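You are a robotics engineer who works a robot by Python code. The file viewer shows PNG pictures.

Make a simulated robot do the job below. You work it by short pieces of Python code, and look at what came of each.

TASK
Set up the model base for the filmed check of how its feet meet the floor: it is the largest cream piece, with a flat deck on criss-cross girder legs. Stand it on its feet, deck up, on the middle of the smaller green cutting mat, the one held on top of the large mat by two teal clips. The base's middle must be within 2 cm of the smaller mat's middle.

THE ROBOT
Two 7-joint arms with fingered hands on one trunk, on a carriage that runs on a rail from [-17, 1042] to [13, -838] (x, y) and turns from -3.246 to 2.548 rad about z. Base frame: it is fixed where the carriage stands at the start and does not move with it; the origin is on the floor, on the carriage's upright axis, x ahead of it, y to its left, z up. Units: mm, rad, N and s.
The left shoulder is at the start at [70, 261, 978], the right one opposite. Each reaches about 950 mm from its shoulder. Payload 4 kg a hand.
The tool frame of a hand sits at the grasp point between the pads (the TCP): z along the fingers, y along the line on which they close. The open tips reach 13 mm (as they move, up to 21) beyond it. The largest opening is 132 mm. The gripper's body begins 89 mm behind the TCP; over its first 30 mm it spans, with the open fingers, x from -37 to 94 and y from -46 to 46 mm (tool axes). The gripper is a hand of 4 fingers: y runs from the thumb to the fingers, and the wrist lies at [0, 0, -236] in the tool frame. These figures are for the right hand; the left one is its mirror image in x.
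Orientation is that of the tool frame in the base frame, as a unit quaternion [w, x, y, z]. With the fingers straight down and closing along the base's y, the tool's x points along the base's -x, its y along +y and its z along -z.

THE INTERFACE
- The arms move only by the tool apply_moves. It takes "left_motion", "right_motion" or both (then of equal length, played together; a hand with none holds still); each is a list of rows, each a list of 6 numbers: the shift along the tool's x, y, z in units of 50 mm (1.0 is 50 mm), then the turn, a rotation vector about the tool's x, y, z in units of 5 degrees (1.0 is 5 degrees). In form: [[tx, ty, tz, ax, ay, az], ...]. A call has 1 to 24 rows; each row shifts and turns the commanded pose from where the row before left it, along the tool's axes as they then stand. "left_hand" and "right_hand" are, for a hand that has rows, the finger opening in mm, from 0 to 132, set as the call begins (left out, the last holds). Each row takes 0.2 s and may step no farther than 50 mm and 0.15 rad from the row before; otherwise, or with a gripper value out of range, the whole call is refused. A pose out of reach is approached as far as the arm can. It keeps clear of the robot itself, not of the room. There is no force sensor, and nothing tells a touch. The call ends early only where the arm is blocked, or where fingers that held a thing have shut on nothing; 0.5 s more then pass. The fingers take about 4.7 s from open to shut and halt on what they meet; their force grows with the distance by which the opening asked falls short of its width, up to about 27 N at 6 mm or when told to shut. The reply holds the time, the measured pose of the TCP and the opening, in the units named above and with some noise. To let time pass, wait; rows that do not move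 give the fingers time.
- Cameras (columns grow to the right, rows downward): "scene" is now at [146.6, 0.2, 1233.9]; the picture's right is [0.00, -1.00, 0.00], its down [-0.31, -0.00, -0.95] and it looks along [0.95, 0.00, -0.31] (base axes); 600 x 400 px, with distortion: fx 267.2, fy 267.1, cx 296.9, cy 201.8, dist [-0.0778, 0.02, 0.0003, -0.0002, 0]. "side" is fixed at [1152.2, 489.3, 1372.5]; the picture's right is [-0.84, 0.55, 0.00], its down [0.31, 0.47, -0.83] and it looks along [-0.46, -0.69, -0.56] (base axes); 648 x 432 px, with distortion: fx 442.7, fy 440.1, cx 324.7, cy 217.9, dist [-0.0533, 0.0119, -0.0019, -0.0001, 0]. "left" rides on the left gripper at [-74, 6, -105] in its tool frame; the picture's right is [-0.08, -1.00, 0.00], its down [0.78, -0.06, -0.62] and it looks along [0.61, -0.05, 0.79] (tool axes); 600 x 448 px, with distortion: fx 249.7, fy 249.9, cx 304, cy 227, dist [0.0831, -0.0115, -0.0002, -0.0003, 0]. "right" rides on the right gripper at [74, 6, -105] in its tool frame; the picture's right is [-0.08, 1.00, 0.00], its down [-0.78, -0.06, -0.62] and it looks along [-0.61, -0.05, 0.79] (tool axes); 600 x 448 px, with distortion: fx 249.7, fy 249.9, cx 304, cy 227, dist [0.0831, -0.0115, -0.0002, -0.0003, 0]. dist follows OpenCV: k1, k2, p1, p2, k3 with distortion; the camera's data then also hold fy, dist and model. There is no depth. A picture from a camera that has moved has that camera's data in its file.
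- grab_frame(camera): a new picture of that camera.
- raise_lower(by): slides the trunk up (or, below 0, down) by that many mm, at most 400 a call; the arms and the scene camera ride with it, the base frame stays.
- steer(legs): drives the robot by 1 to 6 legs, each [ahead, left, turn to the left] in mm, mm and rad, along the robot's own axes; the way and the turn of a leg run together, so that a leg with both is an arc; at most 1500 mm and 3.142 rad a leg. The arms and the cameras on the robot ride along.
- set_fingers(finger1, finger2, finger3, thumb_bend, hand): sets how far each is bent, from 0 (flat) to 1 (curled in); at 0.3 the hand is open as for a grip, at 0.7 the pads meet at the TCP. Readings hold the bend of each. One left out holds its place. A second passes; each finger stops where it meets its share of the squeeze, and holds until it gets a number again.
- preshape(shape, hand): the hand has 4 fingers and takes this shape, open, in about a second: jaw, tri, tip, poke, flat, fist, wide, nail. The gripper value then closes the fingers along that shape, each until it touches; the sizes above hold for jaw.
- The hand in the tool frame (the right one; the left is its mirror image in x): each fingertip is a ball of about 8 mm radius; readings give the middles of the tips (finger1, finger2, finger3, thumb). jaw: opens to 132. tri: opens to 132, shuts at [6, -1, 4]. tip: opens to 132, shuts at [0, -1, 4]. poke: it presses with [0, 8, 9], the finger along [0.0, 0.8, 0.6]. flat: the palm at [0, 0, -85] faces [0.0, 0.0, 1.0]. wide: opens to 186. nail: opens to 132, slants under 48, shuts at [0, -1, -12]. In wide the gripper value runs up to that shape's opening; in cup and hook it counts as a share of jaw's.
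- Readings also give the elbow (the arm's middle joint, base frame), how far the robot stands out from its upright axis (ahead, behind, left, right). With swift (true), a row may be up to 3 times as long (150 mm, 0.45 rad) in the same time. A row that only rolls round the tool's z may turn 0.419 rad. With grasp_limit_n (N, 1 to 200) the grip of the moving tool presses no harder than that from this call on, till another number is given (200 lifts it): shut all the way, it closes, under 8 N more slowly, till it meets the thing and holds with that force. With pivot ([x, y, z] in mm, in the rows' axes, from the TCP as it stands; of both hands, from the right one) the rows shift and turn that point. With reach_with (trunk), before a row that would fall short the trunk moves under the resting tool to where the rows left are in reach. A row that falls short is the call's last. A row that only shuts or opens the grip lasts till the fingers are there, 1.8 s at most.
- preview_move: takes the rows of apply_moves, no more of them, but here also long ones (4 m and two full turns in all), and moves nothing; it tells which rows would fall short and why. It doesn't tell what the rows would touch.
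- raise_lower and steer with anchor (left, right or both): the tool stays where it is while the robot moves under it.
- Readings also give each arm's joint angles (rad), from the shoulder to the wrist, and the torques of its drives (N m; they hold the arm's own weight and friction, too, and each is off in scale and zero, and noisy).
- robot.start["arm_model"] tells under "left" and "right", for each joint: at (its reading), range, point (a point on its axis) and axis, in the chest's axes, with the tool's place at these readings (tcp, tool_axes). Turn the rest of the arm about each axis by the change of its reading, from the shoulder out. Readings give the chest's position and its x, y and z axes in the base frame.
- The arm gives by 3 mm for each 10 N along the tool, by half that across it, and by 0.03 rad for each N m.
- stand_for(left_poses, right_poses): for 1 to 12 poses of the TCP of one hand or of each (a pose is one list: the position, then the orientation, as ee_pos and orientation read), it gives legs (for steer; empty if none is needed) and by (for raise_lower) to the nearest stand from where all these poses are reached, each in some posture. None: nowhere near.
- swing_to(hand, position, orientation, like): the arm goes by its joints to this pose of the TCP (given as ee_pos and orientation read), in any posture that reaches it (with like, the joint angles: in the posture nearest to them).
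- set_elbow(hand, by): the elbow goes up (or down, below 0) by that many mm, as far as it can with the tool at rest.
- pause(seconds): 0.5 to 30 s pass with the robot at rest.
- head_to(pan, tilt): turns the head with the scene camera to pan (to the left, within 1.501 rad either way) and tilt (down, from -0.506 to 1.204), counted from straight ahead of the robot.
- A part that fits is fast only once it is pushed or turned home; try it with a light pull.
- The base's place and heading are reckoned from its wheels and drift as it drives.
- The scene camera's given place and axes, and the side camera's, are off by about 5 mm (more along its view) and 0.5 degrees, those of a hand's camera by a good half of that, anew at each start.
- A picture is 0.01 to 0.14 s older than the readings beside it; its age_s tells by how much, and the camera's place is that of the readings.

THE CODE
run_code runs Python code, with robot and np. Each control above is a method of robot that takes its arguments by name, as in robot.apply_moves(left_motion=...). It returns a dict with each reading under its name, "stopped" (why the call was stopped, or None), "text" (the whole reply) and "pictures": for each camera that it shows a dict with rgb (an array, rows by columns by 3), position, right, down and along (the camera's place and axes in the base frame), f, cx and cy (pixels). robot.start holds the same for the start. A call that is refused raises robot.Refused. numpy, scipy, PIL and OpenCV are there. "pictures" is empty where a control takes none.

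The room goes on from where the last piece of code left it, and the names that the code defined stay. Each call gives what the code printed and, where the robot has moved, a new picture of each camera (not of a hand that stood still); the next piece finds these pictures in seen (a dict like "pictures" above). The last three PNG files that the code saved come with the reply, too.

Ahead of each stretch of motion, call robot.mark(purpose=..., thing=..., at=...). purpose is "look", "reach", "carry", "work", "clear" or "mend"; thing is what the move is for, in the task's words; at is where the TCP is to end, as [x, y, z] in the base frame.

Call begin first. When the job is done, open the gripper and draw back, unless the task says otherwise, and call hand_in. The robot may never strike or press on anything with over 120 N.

Request:
begin()

```text
The code runs in /workdir/runs/start0.
time: 0.0
left_ee_pos: [650.1, 160.5, 1020.5]
left_orientation: [0.0, 0.0, 1.0, 0.0]
left_opening: 131.9
left_shape: jaw
left_bend: [0.3, 0.3, 0.3, 0.3]
left_fingertips: [[-23.3, 73.6, 5.2], [0.3, 73.5, 4.6], [23.3, 74.0, 4.4], [-0.2, -76.1, 3.4]]
left_joint angles: [1.937, 0.291, -1.405, 0.773, -1.508, 2.011, -1.045]
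left_joint torques: [23.41, 0.08, 7.72, -0.54, 0.77, -0.34, 0.14]
left_elbow: [411.7, 340.3, 1114.5]
right_ee_pos: [458.7, -378.2, 1084.1]
right_orientation: [0.0, -0.001, 1.0, 0.0]
right_opening: 131.8
right_shape: jaw
right_bend: [0.3, 0.3, 0.3, 0.3]
right_fingertips: [[22.9, 74.4, 4.4], [0.0, 74.3, 4.8], [-22.7, 73.6, 5.2], [0.6, -75.6, 4.5]]
right_joint angles: [-0.113, 2.56, 0.168, 1.518, -0.592, 1.593, 1.681]
right_joint torques: [15.43, 7.44, 6.4, -9.1, 1.01, 0.02, -0.04]
right_elbow: [136.8, -464.1, 1286.1]
trunk travel left (down, up): [-456.0, 484.0]
robot x, y, heading: [-1.8, 3.6, -0.001]
stands out: [751.0, 218.0, 1254.0, 1050.0]
chest position: [-0.3, 1.4, 979.1]
chest axes: [[1.0, 0.0, 0.0], [0.0, 1.0, 0.0], [0.0, 0.0, 1.0]]
head pan, tilt: [0.002, 0.318]
at 0 s; pictures: scene, right, left, side
```

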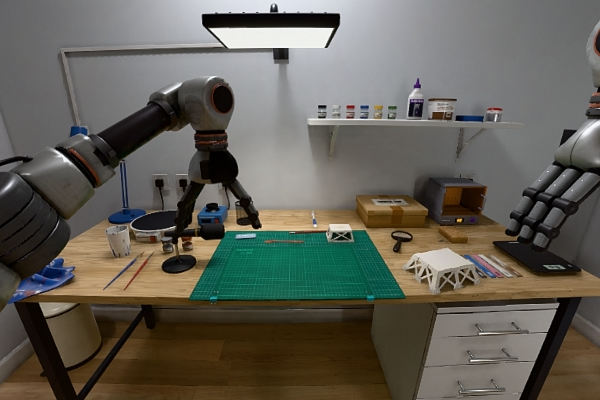

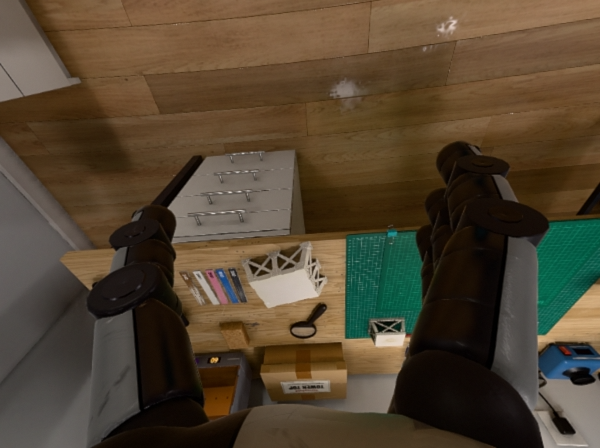

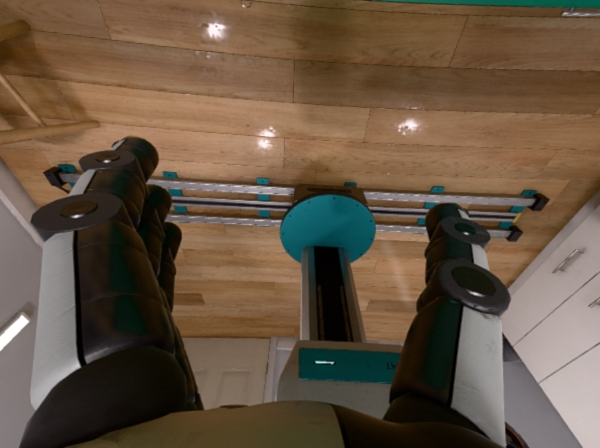

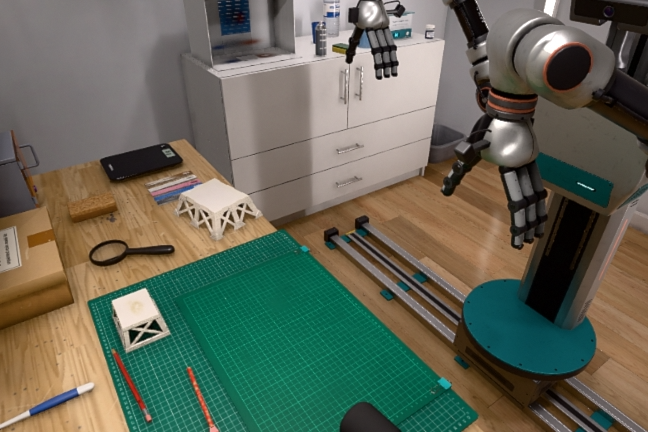

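```python
from PIL import Image
import cv2, json
S=robot.start
print(S.keys())
P=S['pictures']
for k,v in P.items():
    print(k,{a:b for a,b in v.items() if a!='rgb'})
def crop(p,box,s,name):
    im=Image.fromarray(p['rgb']).crop(box)
    im=im.resize((im.width*s,im.height*s),Image.LANCZOS); im.save(name)
crop(P['scene'],(380,225,520,315),8,'a.png')
crop(P['side'],(150,160,290,260),8,'b.png')
crop(P['right'],(220,225,350,325),8,'c.png')
print(S['arm_model'])
```

```text
dict_keys(['stopped', 'text', 'time', 'left_ee_pos', 'left_orientation', 'left_opening', 'left_shape', 'left_bend', 'left_fingertips', 'left_joint angles', 'left_joint torques', 'left_elbow', 'right_ee_pos', 'right_orientation', 'right_opening', 'right_shape', 'right_bend', 'right_fingertips', 'right_joint angles', 'right_joint torques', 'right_elbow', 'trunk travel left (down, up)', 'robot x, y, heading', 'stands out', 'chest position', 'chest axes', 'head pan, tilt', 'pictures', 'arm_model'])
scene {'position': array([1.4660e+02, 2.0000e-01, 1.2339e+03]), 'right': array([ 0.0024, -1.    ,  0.    ]), 'down': array([-3.115e-01, -7.000e-04, -9.502e-01]), 'along': array([ 0.9502,  0.0022, -0.3115]), 'f': 267.2, 'cx': 296.9, 'cy': 201.8, 'fy': 267.1, 'dist': array([-0.0778,  0.02  ,  0.0003, -0.0002,  0.    ]), 'model': 'radial', 'age_s': 0.111}
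right {'position': array([ 385.8, -371.3, 1189.5]), 'right': array([ 0.0773,  0.997 , -0.001 ]), 'down': array([ 0.7849, -0.0602,  0.6168]), 'along': array([ 0.6148, -0.0485, -0.7871]), 'f': 249.7, 'cx': 304.0, 'cy': 227.0, 'fy': 249.9, 'dist': array([ 0.0831, -0.0115, -0.0002, -0.0003,  0.    ]), 'model': 'radial', 'age_s': 0.103}
left {'position': array([ 725.6,  167. , 1126.4]), 'right': array([ 7.72e-02, -9.97e-01, -8.00e-04]), 'down': array([-0.785 , -0.0613,  0.6166]), 'along': array([-0.6148, -0.047 , -0.7873]), 'f': 249.7, 'cx': 304.0, 'cy': 227.0, 'fy': 249.9, 'dist': array([ 0.0831, -0.0115, -0.0002, -0.0003,  0.    ]), 'model': 'radial', 'age_s': 0.091}
side {'position': array([1152.2,  489.3, 1372.5]), 'right': array([-0.8351,  0.5501,  0.    ]), 'down': array([ 0.3078,  0.4673, -0.8288]), 'along': array([-0.4559, -0.6921, -0.5595]), 'f': 442.7, 'cx': 324.7, 'cy': 217.9, 'fy': 440.1, 'dist': array([-0.0533,  0.0119, -0.0019, -0.0001,  0.    ]), 'model': 'radial', 'age_s': 0.104}
{'left': {'at': [1.93784, 0.29164, -1.40429, 0.77266, -1.50814, 2.00992, -1.0458], 'range': [[-1.15192, 2.96706], [-0.40143, 2.56563], [-2.56563, 2.56563], [0.03491, 2.51327], [-2.86234, 2.86234], [-2.00713, 2.00713], [-3.00197, 3.00197]], 'point': [[70.0, 187.9, 0.0], [70.0, 261.0, 0.0], [169.9, 293.2, 38.4], [409.5, 338.5, 136.1], [507.3, 318.1, 182.8], [650.8, 160.1, 278.4], [650.8, 160.1, 223.4]], 'axis': [[0.0, -1.0, 0.0], [-0.3589, 0.0, 0.9334], [-0.894, -0.2875, -0.3438], [0.3984, -0.1587, -0.9034], [-0.7833, 0.4535, -0.4251], [0.5012, 0.8653, -0.0003], [0.0001, 0.0003, 1.0]], 'slides': [False, False, False, False, False, False, False], 'tcp': [650.8, 160.1, 42.0], 'tool_axes': [[-1.0, -0.0001, 0.0001], [-0.0001, 1.0, -0.0003], [-0.0001, -0.0003, -1.0]]}, 'right': {'at': [-0.11362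, 2.56005, 0.16773, 1.51809, -0.59097, 1.59366, 1.68145], 'range': [[-1.15192, 2.96706], [-0.40143, 2.56563], [-2.56563, 2.56563], [0.03491, 2.51327], [-2.86234, 2.86234], [-2.00713, 2.00713], [-3.00197, 3.00197]], 'point': [[70.0, -187.9, 0.0], [70.0, -261.0, 0.0], [80.6, -322.5, 92.8], [136.3, -461.4, 308.7], [242.7, -467.1, 337.1], [458.8, -378.0, 342.3], [458.8, -378.0, 287.3]], 'axis': [[0.0, -1.0, 0.0], [-0.9935, 0.0, 0.1135], [0.0948, -0.5494, 0.8302], [-0.1044, 0.8239, 0.5571], [0.9936, 0.1103, 0.0231], [-0.1103, 0.9939, 0.0002], [0.0001, 0.0002, -1.0]], 'slides': [False, False, False, False, False, False, False], 'tcp': [458.9, -377.9, 106.0], 'tool_axes': [[-1.0, 0.0, -0.0001], [0.0, 1.0, 0.0002], [0.0001, 0.0002, -1.0]]}}
at 0 s; pictures: a.png, b.png, c.png
```

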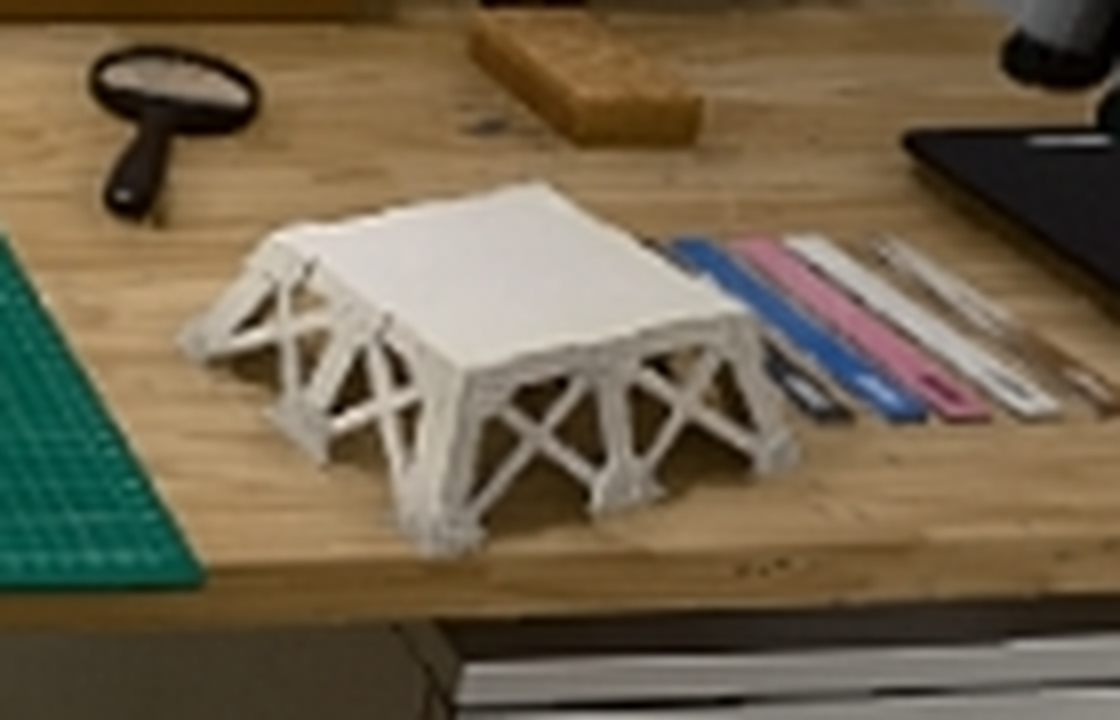

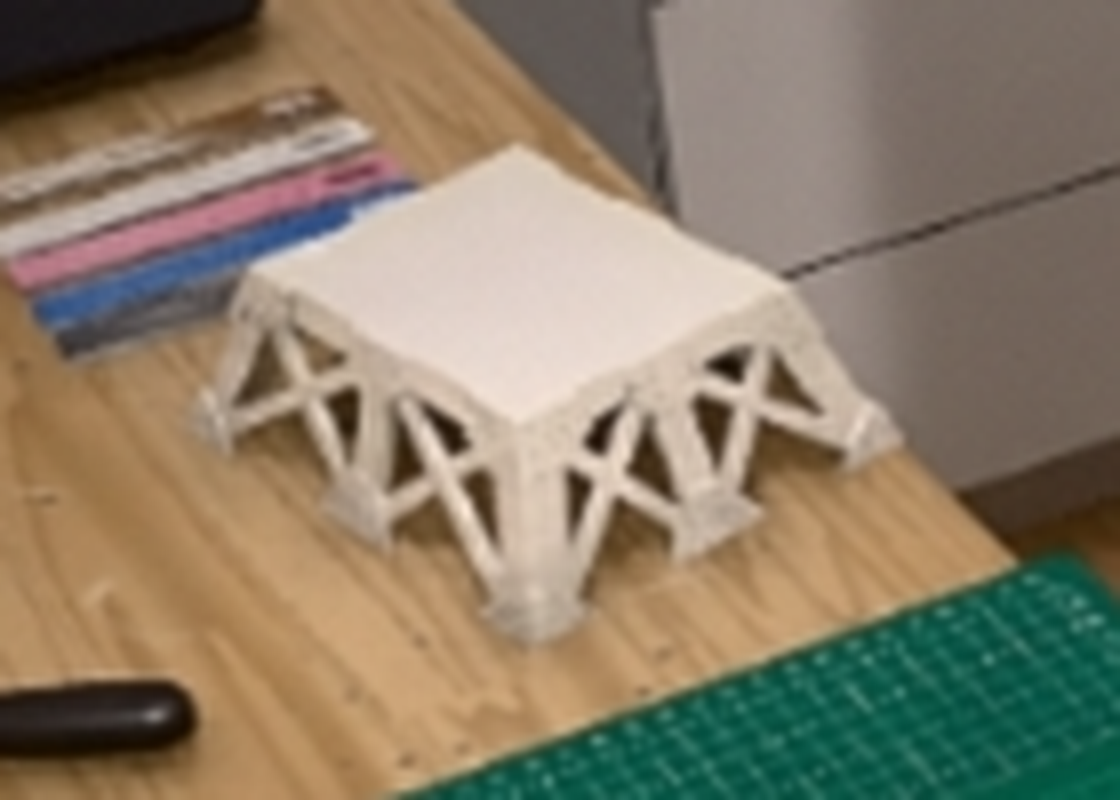

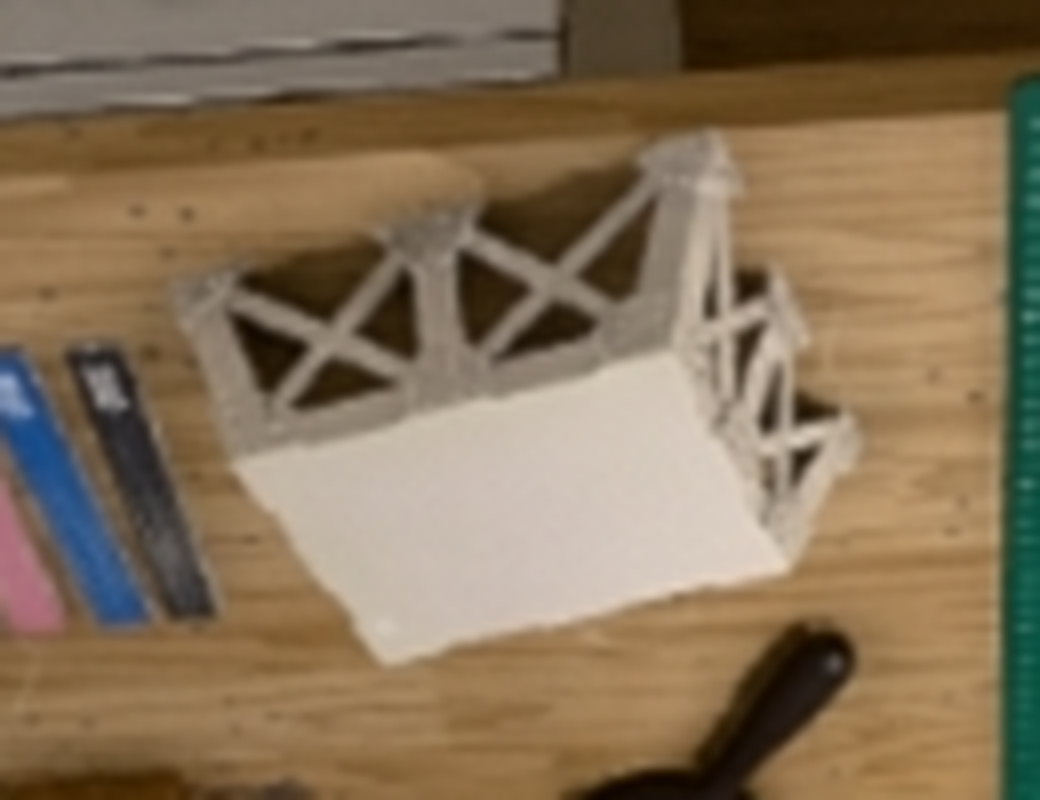

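```python
def ray(p,u,v):
    K=np.array([[p['f'],0,p['cx']],[0,p['fy'],p['cy']],[0,0,1]])
    x,y=cv2.undistortPointsIter(np.array([[[u,v]]],float),K,np.array(p['dist']),None,None,(3,100,1e-9))[0,0]
    d=x*np.array(p['right'])+y*np.array(p['down'])+np.array(p['along'])
    return np.array(p['position']),d/np.linalg.norm(d)
def proj(p,X):
    X=np.atleast_2d(X).astype(float)-p['position']
    c=np.stack([X@p['right'],X@p['down'],X@p['along']],1)
    K=np.array([[p['f'],0,p['cx']],[0,p['fy'],p['cy']],[0,0,1]])
    return cv2.projectPoints(c,np.zeros(3),np.zeros(3),K,np.array(p['dist']))[0][:,0]
def tri(rs):
    A=np.zeros((3,3));b=np.zeros(3)
    for o,d in rs:
        M=np.eye(3)-np.outer(d,d);A+=M;b+=M@o
    X=np.linalg.solve(A,b)
    return X,[round(float(np.linalg.norm(np.cross(X-o,d))),1) for o,d in rs]
def onz(p,u,v,z):
    o,d=ray(p,u,v);return o+d*(z-o[2])/d[2]
def un(o,s,q): return (o[0]+(q[0]+.5)/s-.5,o[1]+(q[1]+.5)/s-.5)
org={'scene':(380,225),'side':(150,160),'right':(220,225)}
pts={'A':{'scene':(465,372),'side':(790,287),'right':(672,350)},
'B':{'scene':(755,312),'side':(518,145),'right':(235,465)},
'C':{'scene':(540,183),'side':(250,268),'right':(385,665)},
'D':{'scene':(273,237),'side':(520,422),'right':(790,570)},
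'fA':{'scene':(432,556),'side':(902,440),'right':(712,130)},
'fD':{'scene':(180,348),'side':(535,645),'right':(862,425)},
'fB':{'scene':(800,460),'right':(170,285)},
}
np.set_printoptions(precision=1,suppress=True)
T={}
for k,v in pts.items():
    rs=[ray(P[c],*un(org[c],8,q)) for c,q in v.items()]
    T[k]=tri(rs)[0];print(k,tri(rs))
for a,b in ['AB','BC','CD','DA']: print(a,b,np.linalg.norm(T[a]-T[b]),np.degrees(np.arctan2(*(T[b]-T[a])[[1,0]])))
print(np.linalg.norm(T['fA']-T['fD']),np.linalg.norm(T['fA']-T['fB']))
crop(P['scene'],(180,220,420,310),6,'a.png')
crop(P['side'],(80,215,490,432),3,'b.png')
crop(P['right'],(335,205,600,355),5,'c.png')
```

```text
A (array([ 795.7, -402.2,  809.5]), [2.4, 5.1, 2.9])
B (array([ 831.6, -532.9,  810.9]), [2.7, 4.5, 2.1])
C (array([ 932.7, -504.2,  811.1]), [3.4, 5.1, 2.5])
D (array([ 895.3, -373.5,  809.8]), [1.9, 4.2, 3.2])
fA (array([ 769.3, -388.4,  749.9]), [2.7, 4.9, 2.8])
fD (array([ 908.3, -348.2,  748.3]), [3.9, 2.7, 2.4])
fB (array([ 820.6, -561.3,  752.3]), [1.3, 1.3])
A B 135.5551578916066 -74.63081657962528
B C 105.08017403920921 15.876785267139624
C D 135.92793933854585 105.98428094648844
D A 103.62523986458054 -163.9137548122235
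144.66355087607522 180.41290617659615
at 0 s; pictures: a.png, b.png, c.png
```

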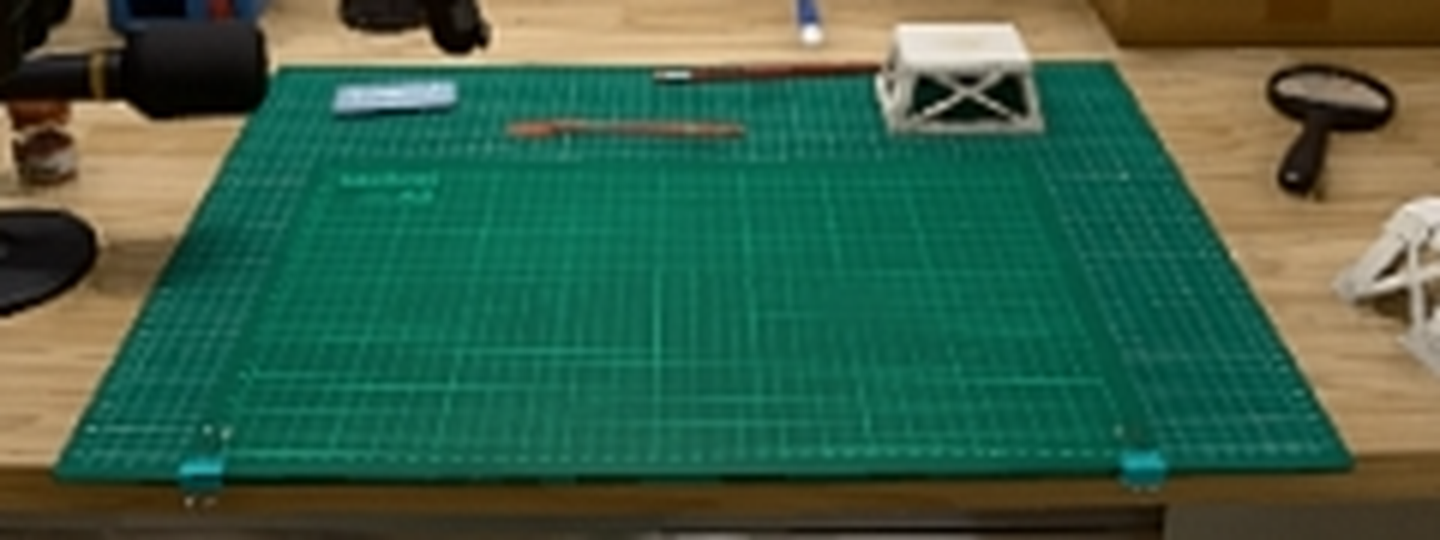

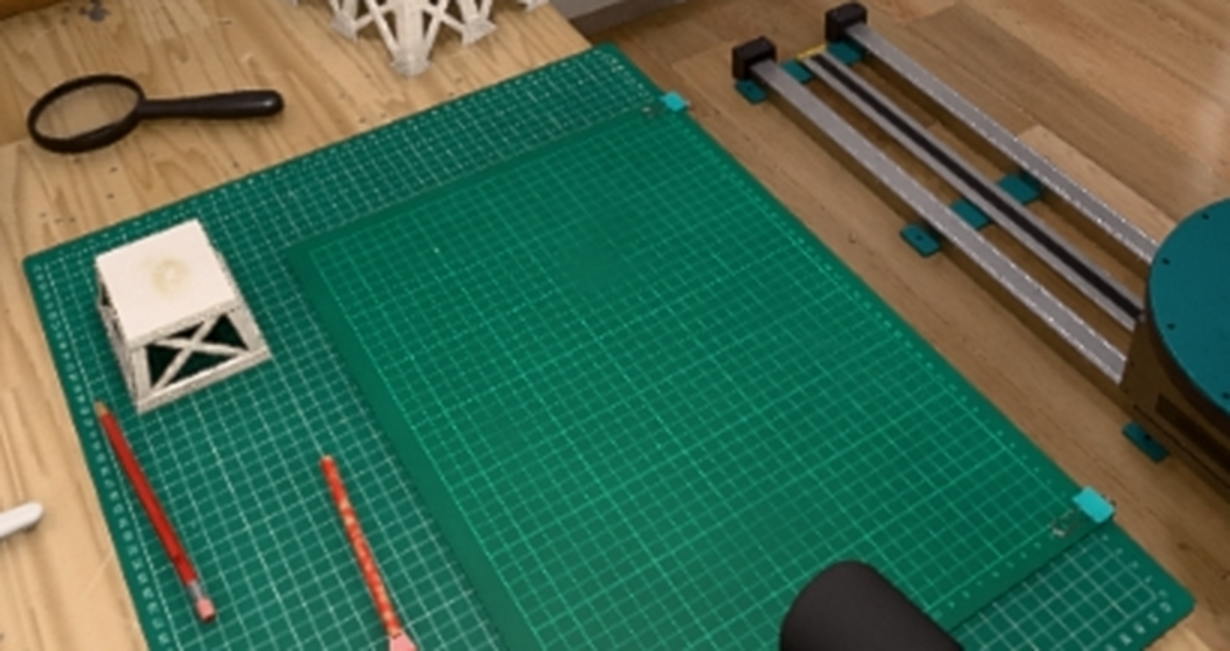

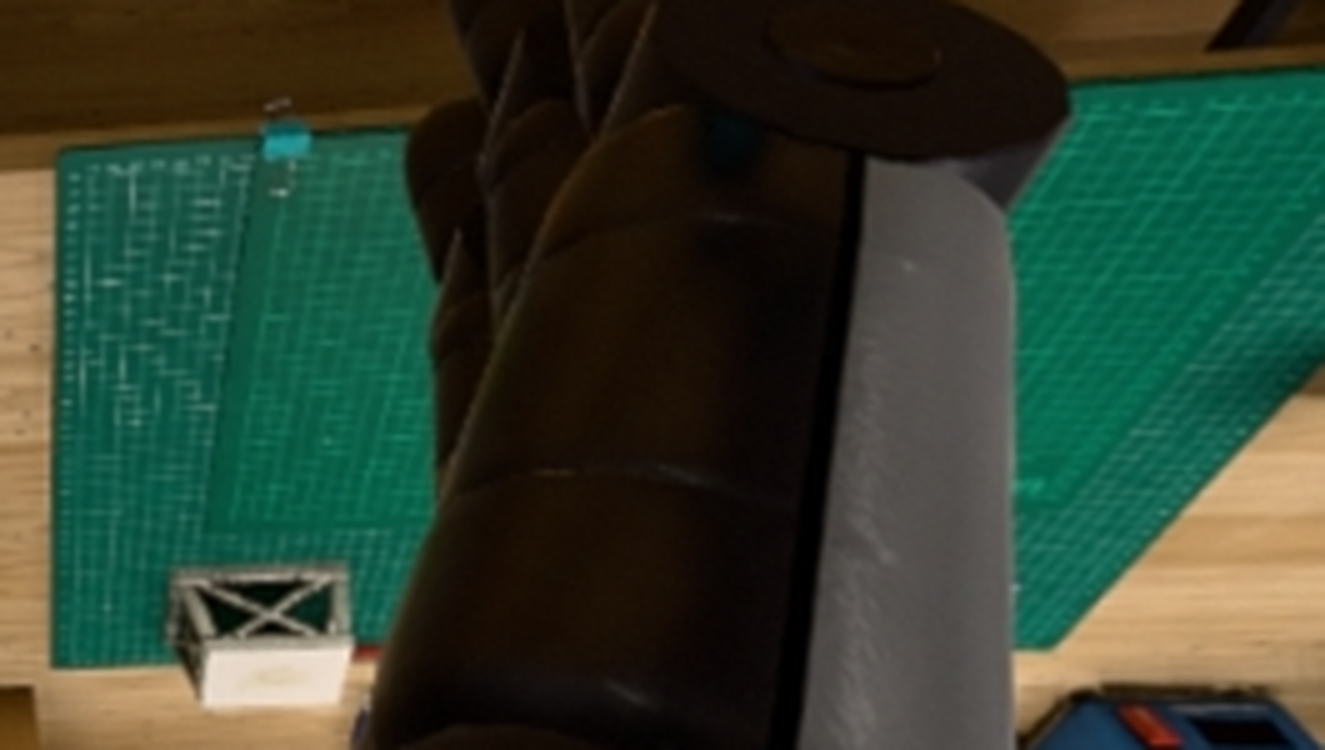

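```python
o1,o2,o3=(180,220),(80,215),(335,205)
M={'bigNR':[('scene',un(o1,6,(1355,465))),('side',un(o2,3,(608,41))),('right',un(o3,5,(57,152)))],
'bigFR':[('scene',un(o1,6,(1113,62))),('side',un(o2,3,(22,259))),('right',un(o3,5,(52,667)))],
'bigNL':[('scene',un(o1,6,(53,475))),('side',un(o2,3,(1197,605)))],
'bigFL':[('scene',un(o1,6,(280,68))),('right',un(o3,5,(1053,648)))],
'smFR':[('scene',un(o1,6,(1030,160))),('side',un(o2,3,(283,248))),('right',un(o3,5,(207,535)))],
'clipR':[('scene',un(o1,6,(1143,460))),('side',un(o2,3,(673,100))),('right',un(o3,5,(287,145)))],
'clipL':[('scene',un(o1,6,(202,466))),('side',un(o2,3,(1093,503)))],
}
for k,v in M.items(): print(k,tri([ray(P[c],*q) for c,q in v]))
def ortho(p,z,x0,x1,y0,y1,s,name=None,grid=50):
    xs=np.arange(x1,x0,-1/s);ys=np.arange(y1,y0,-1/s)
    X,Y=np.meshgrid(xs,ys,indexing='ij')
    Q=np.stack([X,Y,np.full_like(X,z)],-1)-p['position']
    a=Q@p['along'];x=Q@p['right']/a;y=Q@p['down']/a
    k1,k2,p1,p2,k3=p['dist'];r=x*x+y*y;f=1+k1*r+k2*r*r
    u=p['f']*(x*f+2*p1*x*y+p2*(r+2*x*x))+p['cx'];v=p['fy']*(y*f+p1*(r+2*y*y)+2*p2*x*y)+p['cy']
    im=cv2.remap(p['rgb'],u.astype('f4'),v.astype('f4'),cv2.INTER_CUBIC)
    for gx in range(int(np.ceil(x0/grid)*grid),int(x1),grid):
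        r_=int((x1-gx)*s);cv2.line(im,(0,r_),(15,r_),(255,255,0),1);cv2.putText(im,str(gx),(17,r_+4),0,.4,(255,255,0))
    for gy in range(int(np.ceil(y0/grid)*grid),int(y1),grid):
        c=int((y1-gy)*s);cv2.line(im,(c,0),(c,15),(255,255,0),1);cv2.putText(im,str(gy),(c-10,28),0,.4,(255,255,0))
    if name: Image.fromarray(im).save(name)
    return im
def avg(cam,n=6):
    fs=[robot.grab_frame(camera=cam)['pictures'][cam] for i in range(n)]
    p=dict(fs[0]);p['rgb']=np.mean([f['rgb'].astype(float) for f in fs],0).round().astype('u1')
    for k in ['position','right','down','along']: p[k]=np.mean([f[k] for f in fs],0)
    return p
P0={c:avg(c,3) for c in ['scene','side','right']}
for c,n in zip(['scene','side','right'],'abc'): ortho(P0[c],754,720,1250,-350,350,2,n+'.png')
```

```text
bigNR (array([ 757.7, -302.1,  751.3]), [2.0, 3.5, 2.6])
bigFR (array([1205.8, -295. ,  752.9]), [5.0, 4.7, 3.6])
bigNL (array([750.4, 302.9, 752.7]), [0.6, 0.6])
bigFL (array([1211.2,  311.9,  746.9]), [3.3, 3.3])
smFR (array([1056.1, -206.9,  754.9]), [3.1, 3.9, 4.2])
clipR (array([ 757.5, -201.2,  756. ]), [2.2, 3.7, 2.7])
clipL (array([752.9, 232.4, 757.7]), [0.0, 0.0])
at 0 s; pictures: a.png, b.png, c.png
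```

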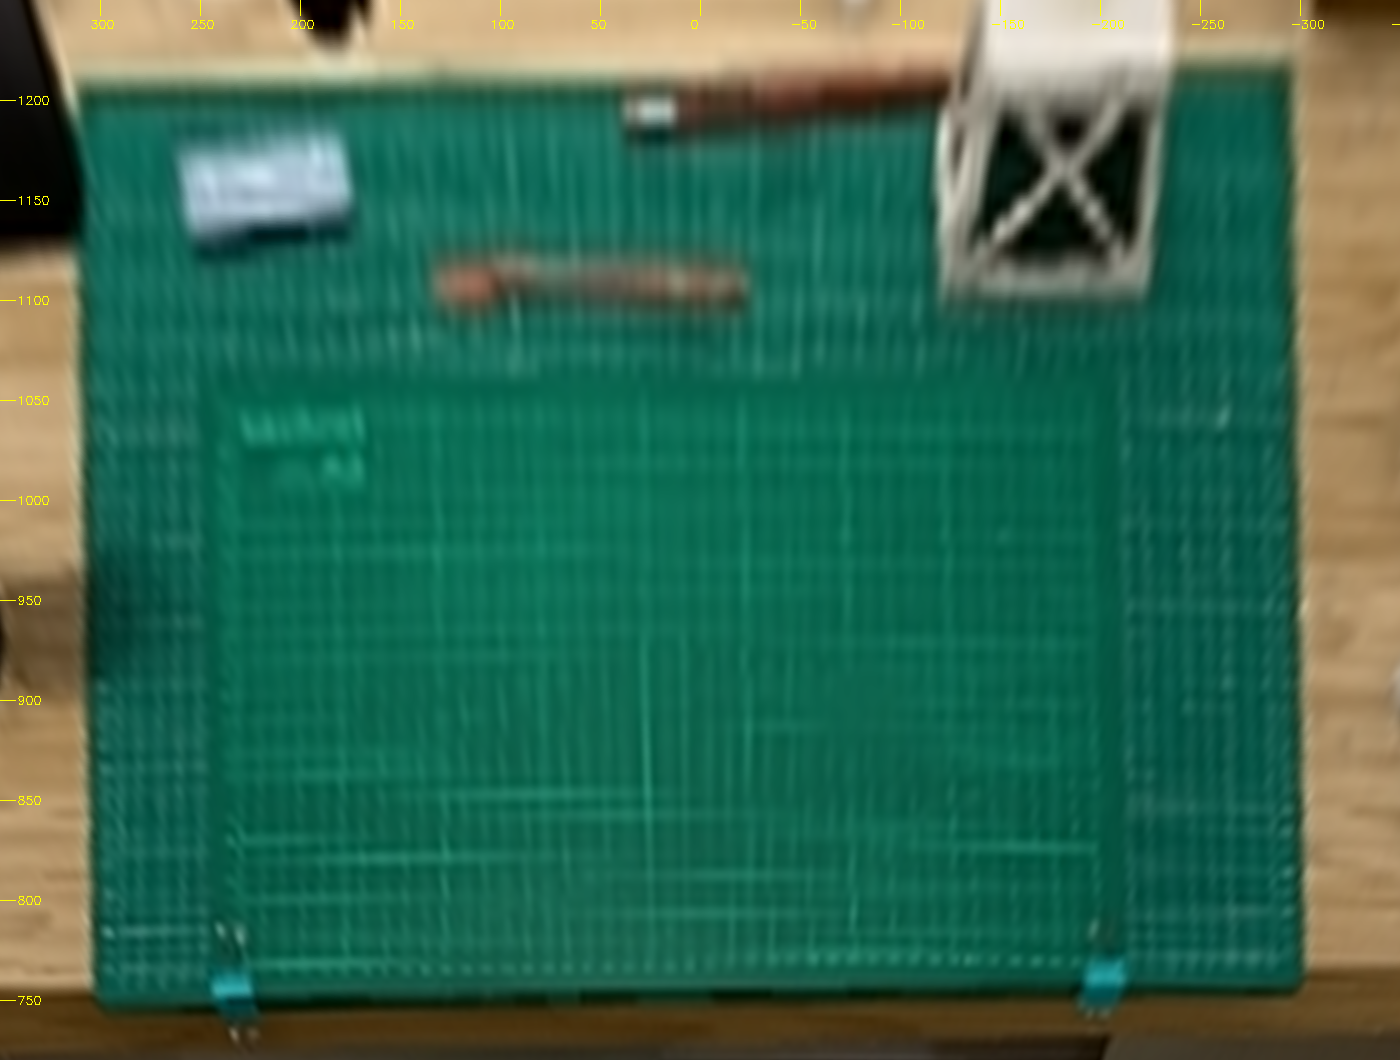

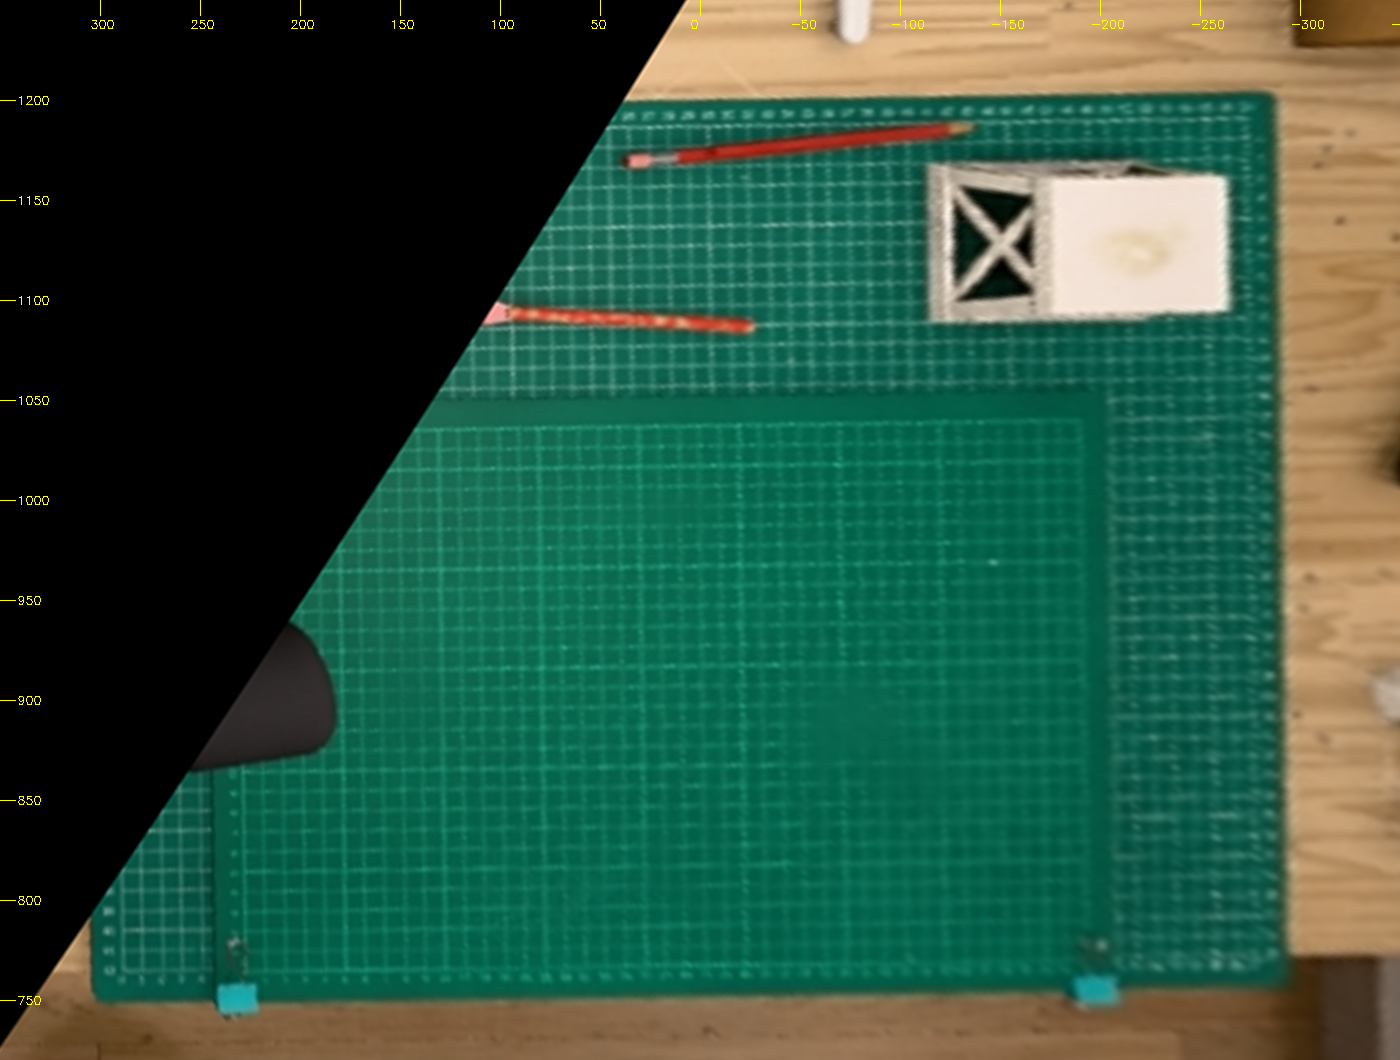

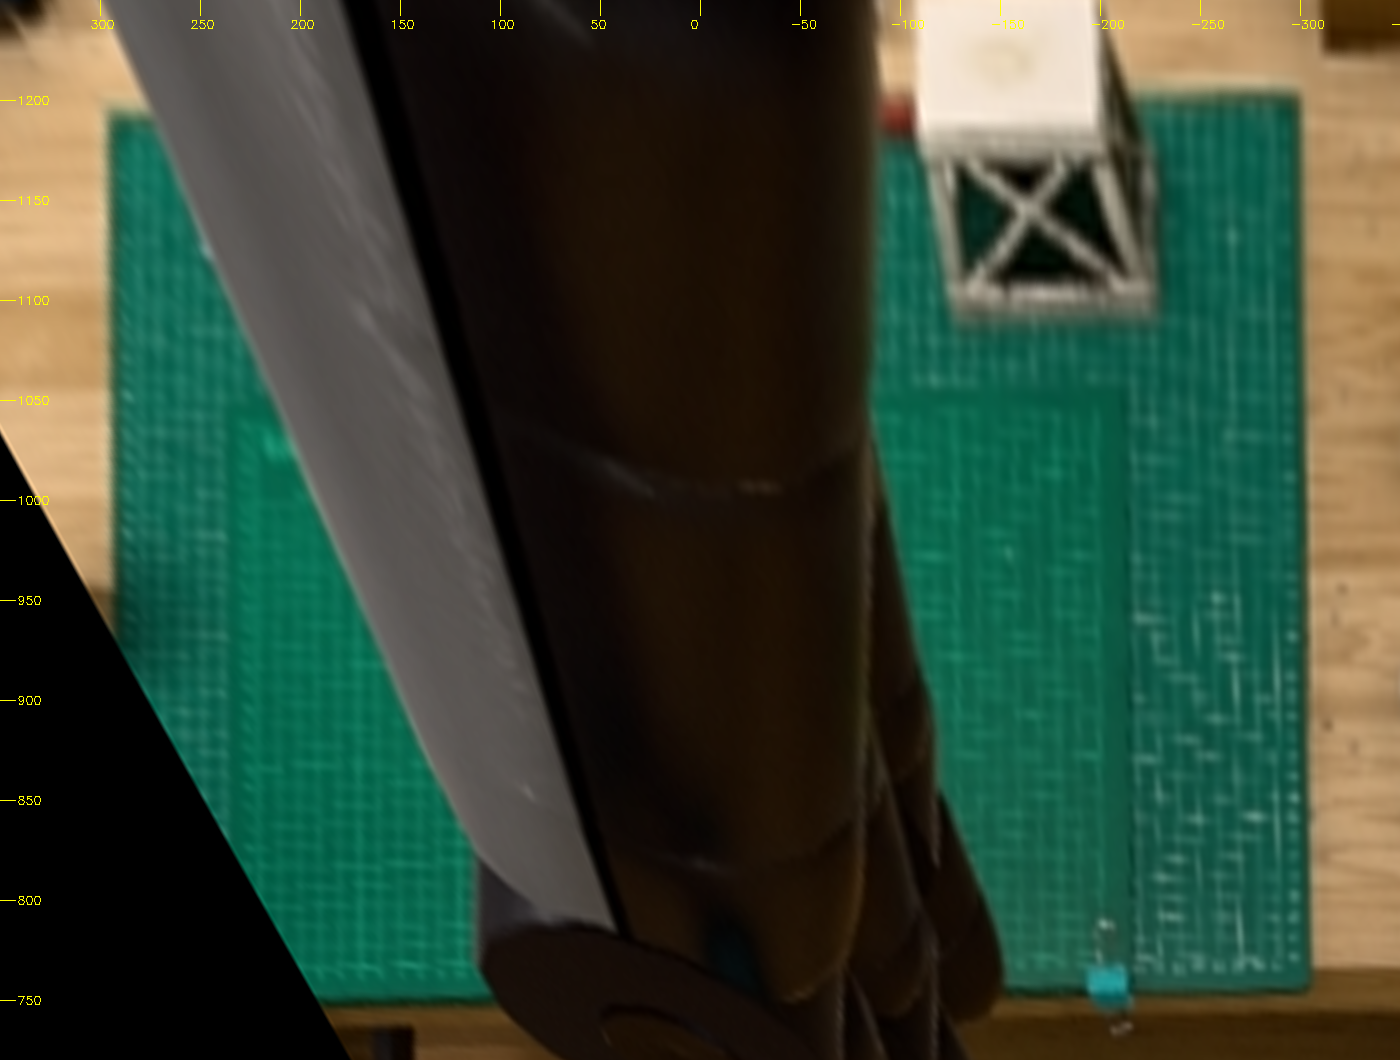

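```python
from scipy.spatial.transform import Rotation as Rot, Slerp
crop(P0['scene'],(160,130,280,250),8,'a.png')
crop(P0['side'],(160,165,275,250),10,'b.png')
def Rdown(yaw_y):  # tool y heading (deg), z down
    a=np.radians(yaw_y);y=np.array([np.cos(a),np.sin(a),0]);z=np.array([0,0,-1.]);return np.stack([np.cross(y,z),y,z],1)
def quat(R): q=Rot.from_matrix(R).as_quat();return [float(q[3]),*map(float,q[:3])]
def Rq(q): return Rot.from_quat([*q[1:],q[0]]).as_matrix()
for yw in (196,16):
    poses=[[864,-453,900,*quat(Rdown(yw))],[864,-453,790,*quat(Rdown(yw))],[904,16,795,*quat(Rdown(yw-15))],[904,16,880,*quat(Rdown(yw-15))]]
    print(yw,robot.stand_for(right_poses=poses))
# mic tip
print(tri([ray(P['scene'],224,231),ray(P['side'],358,405)]))
Image.fromarray(P['left']['rgb']).resize((1200,896),Image.LANCZOS).save('c.png')
print(onz(P['left'],97,124,0),onz(P['left'],30,27,0),onz(P['left'],503,315,0),onz(P['left'],598,185,0))
```

```text
196 {'stopped': None, 'text': 'legs: [[2.1, -134.4, 0.0], [0.0, 0.0, 1.047]]\nby: 100.0', 'legs': [[2.1, -134.4, 0.0], [0.0, 0.0, 1.047]], 'by': 100.0, 'pictures': {}}
16 {'stopped': None, 'text': 'legs: [[2.1, -134.4, 0.0], [0.0, 0.0, 1.047]]\nby: 100.0', 'legs': [[2.1, -134.4, 0.0], [0.0, 0.0, 1.047]], 'by': 100.0, 'pictures': {}}
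(array([941.3, 242.2, 871.9]), [1.7, 1.7])
[320.3 998.7   0. ] [ 615.1 1071.2    0. ] [ -862.2 -1429.2     0. ] [  204.  -1262.9     0. ]
at 0 s; pictures: scene, side, a.png, b.png, c.png
```

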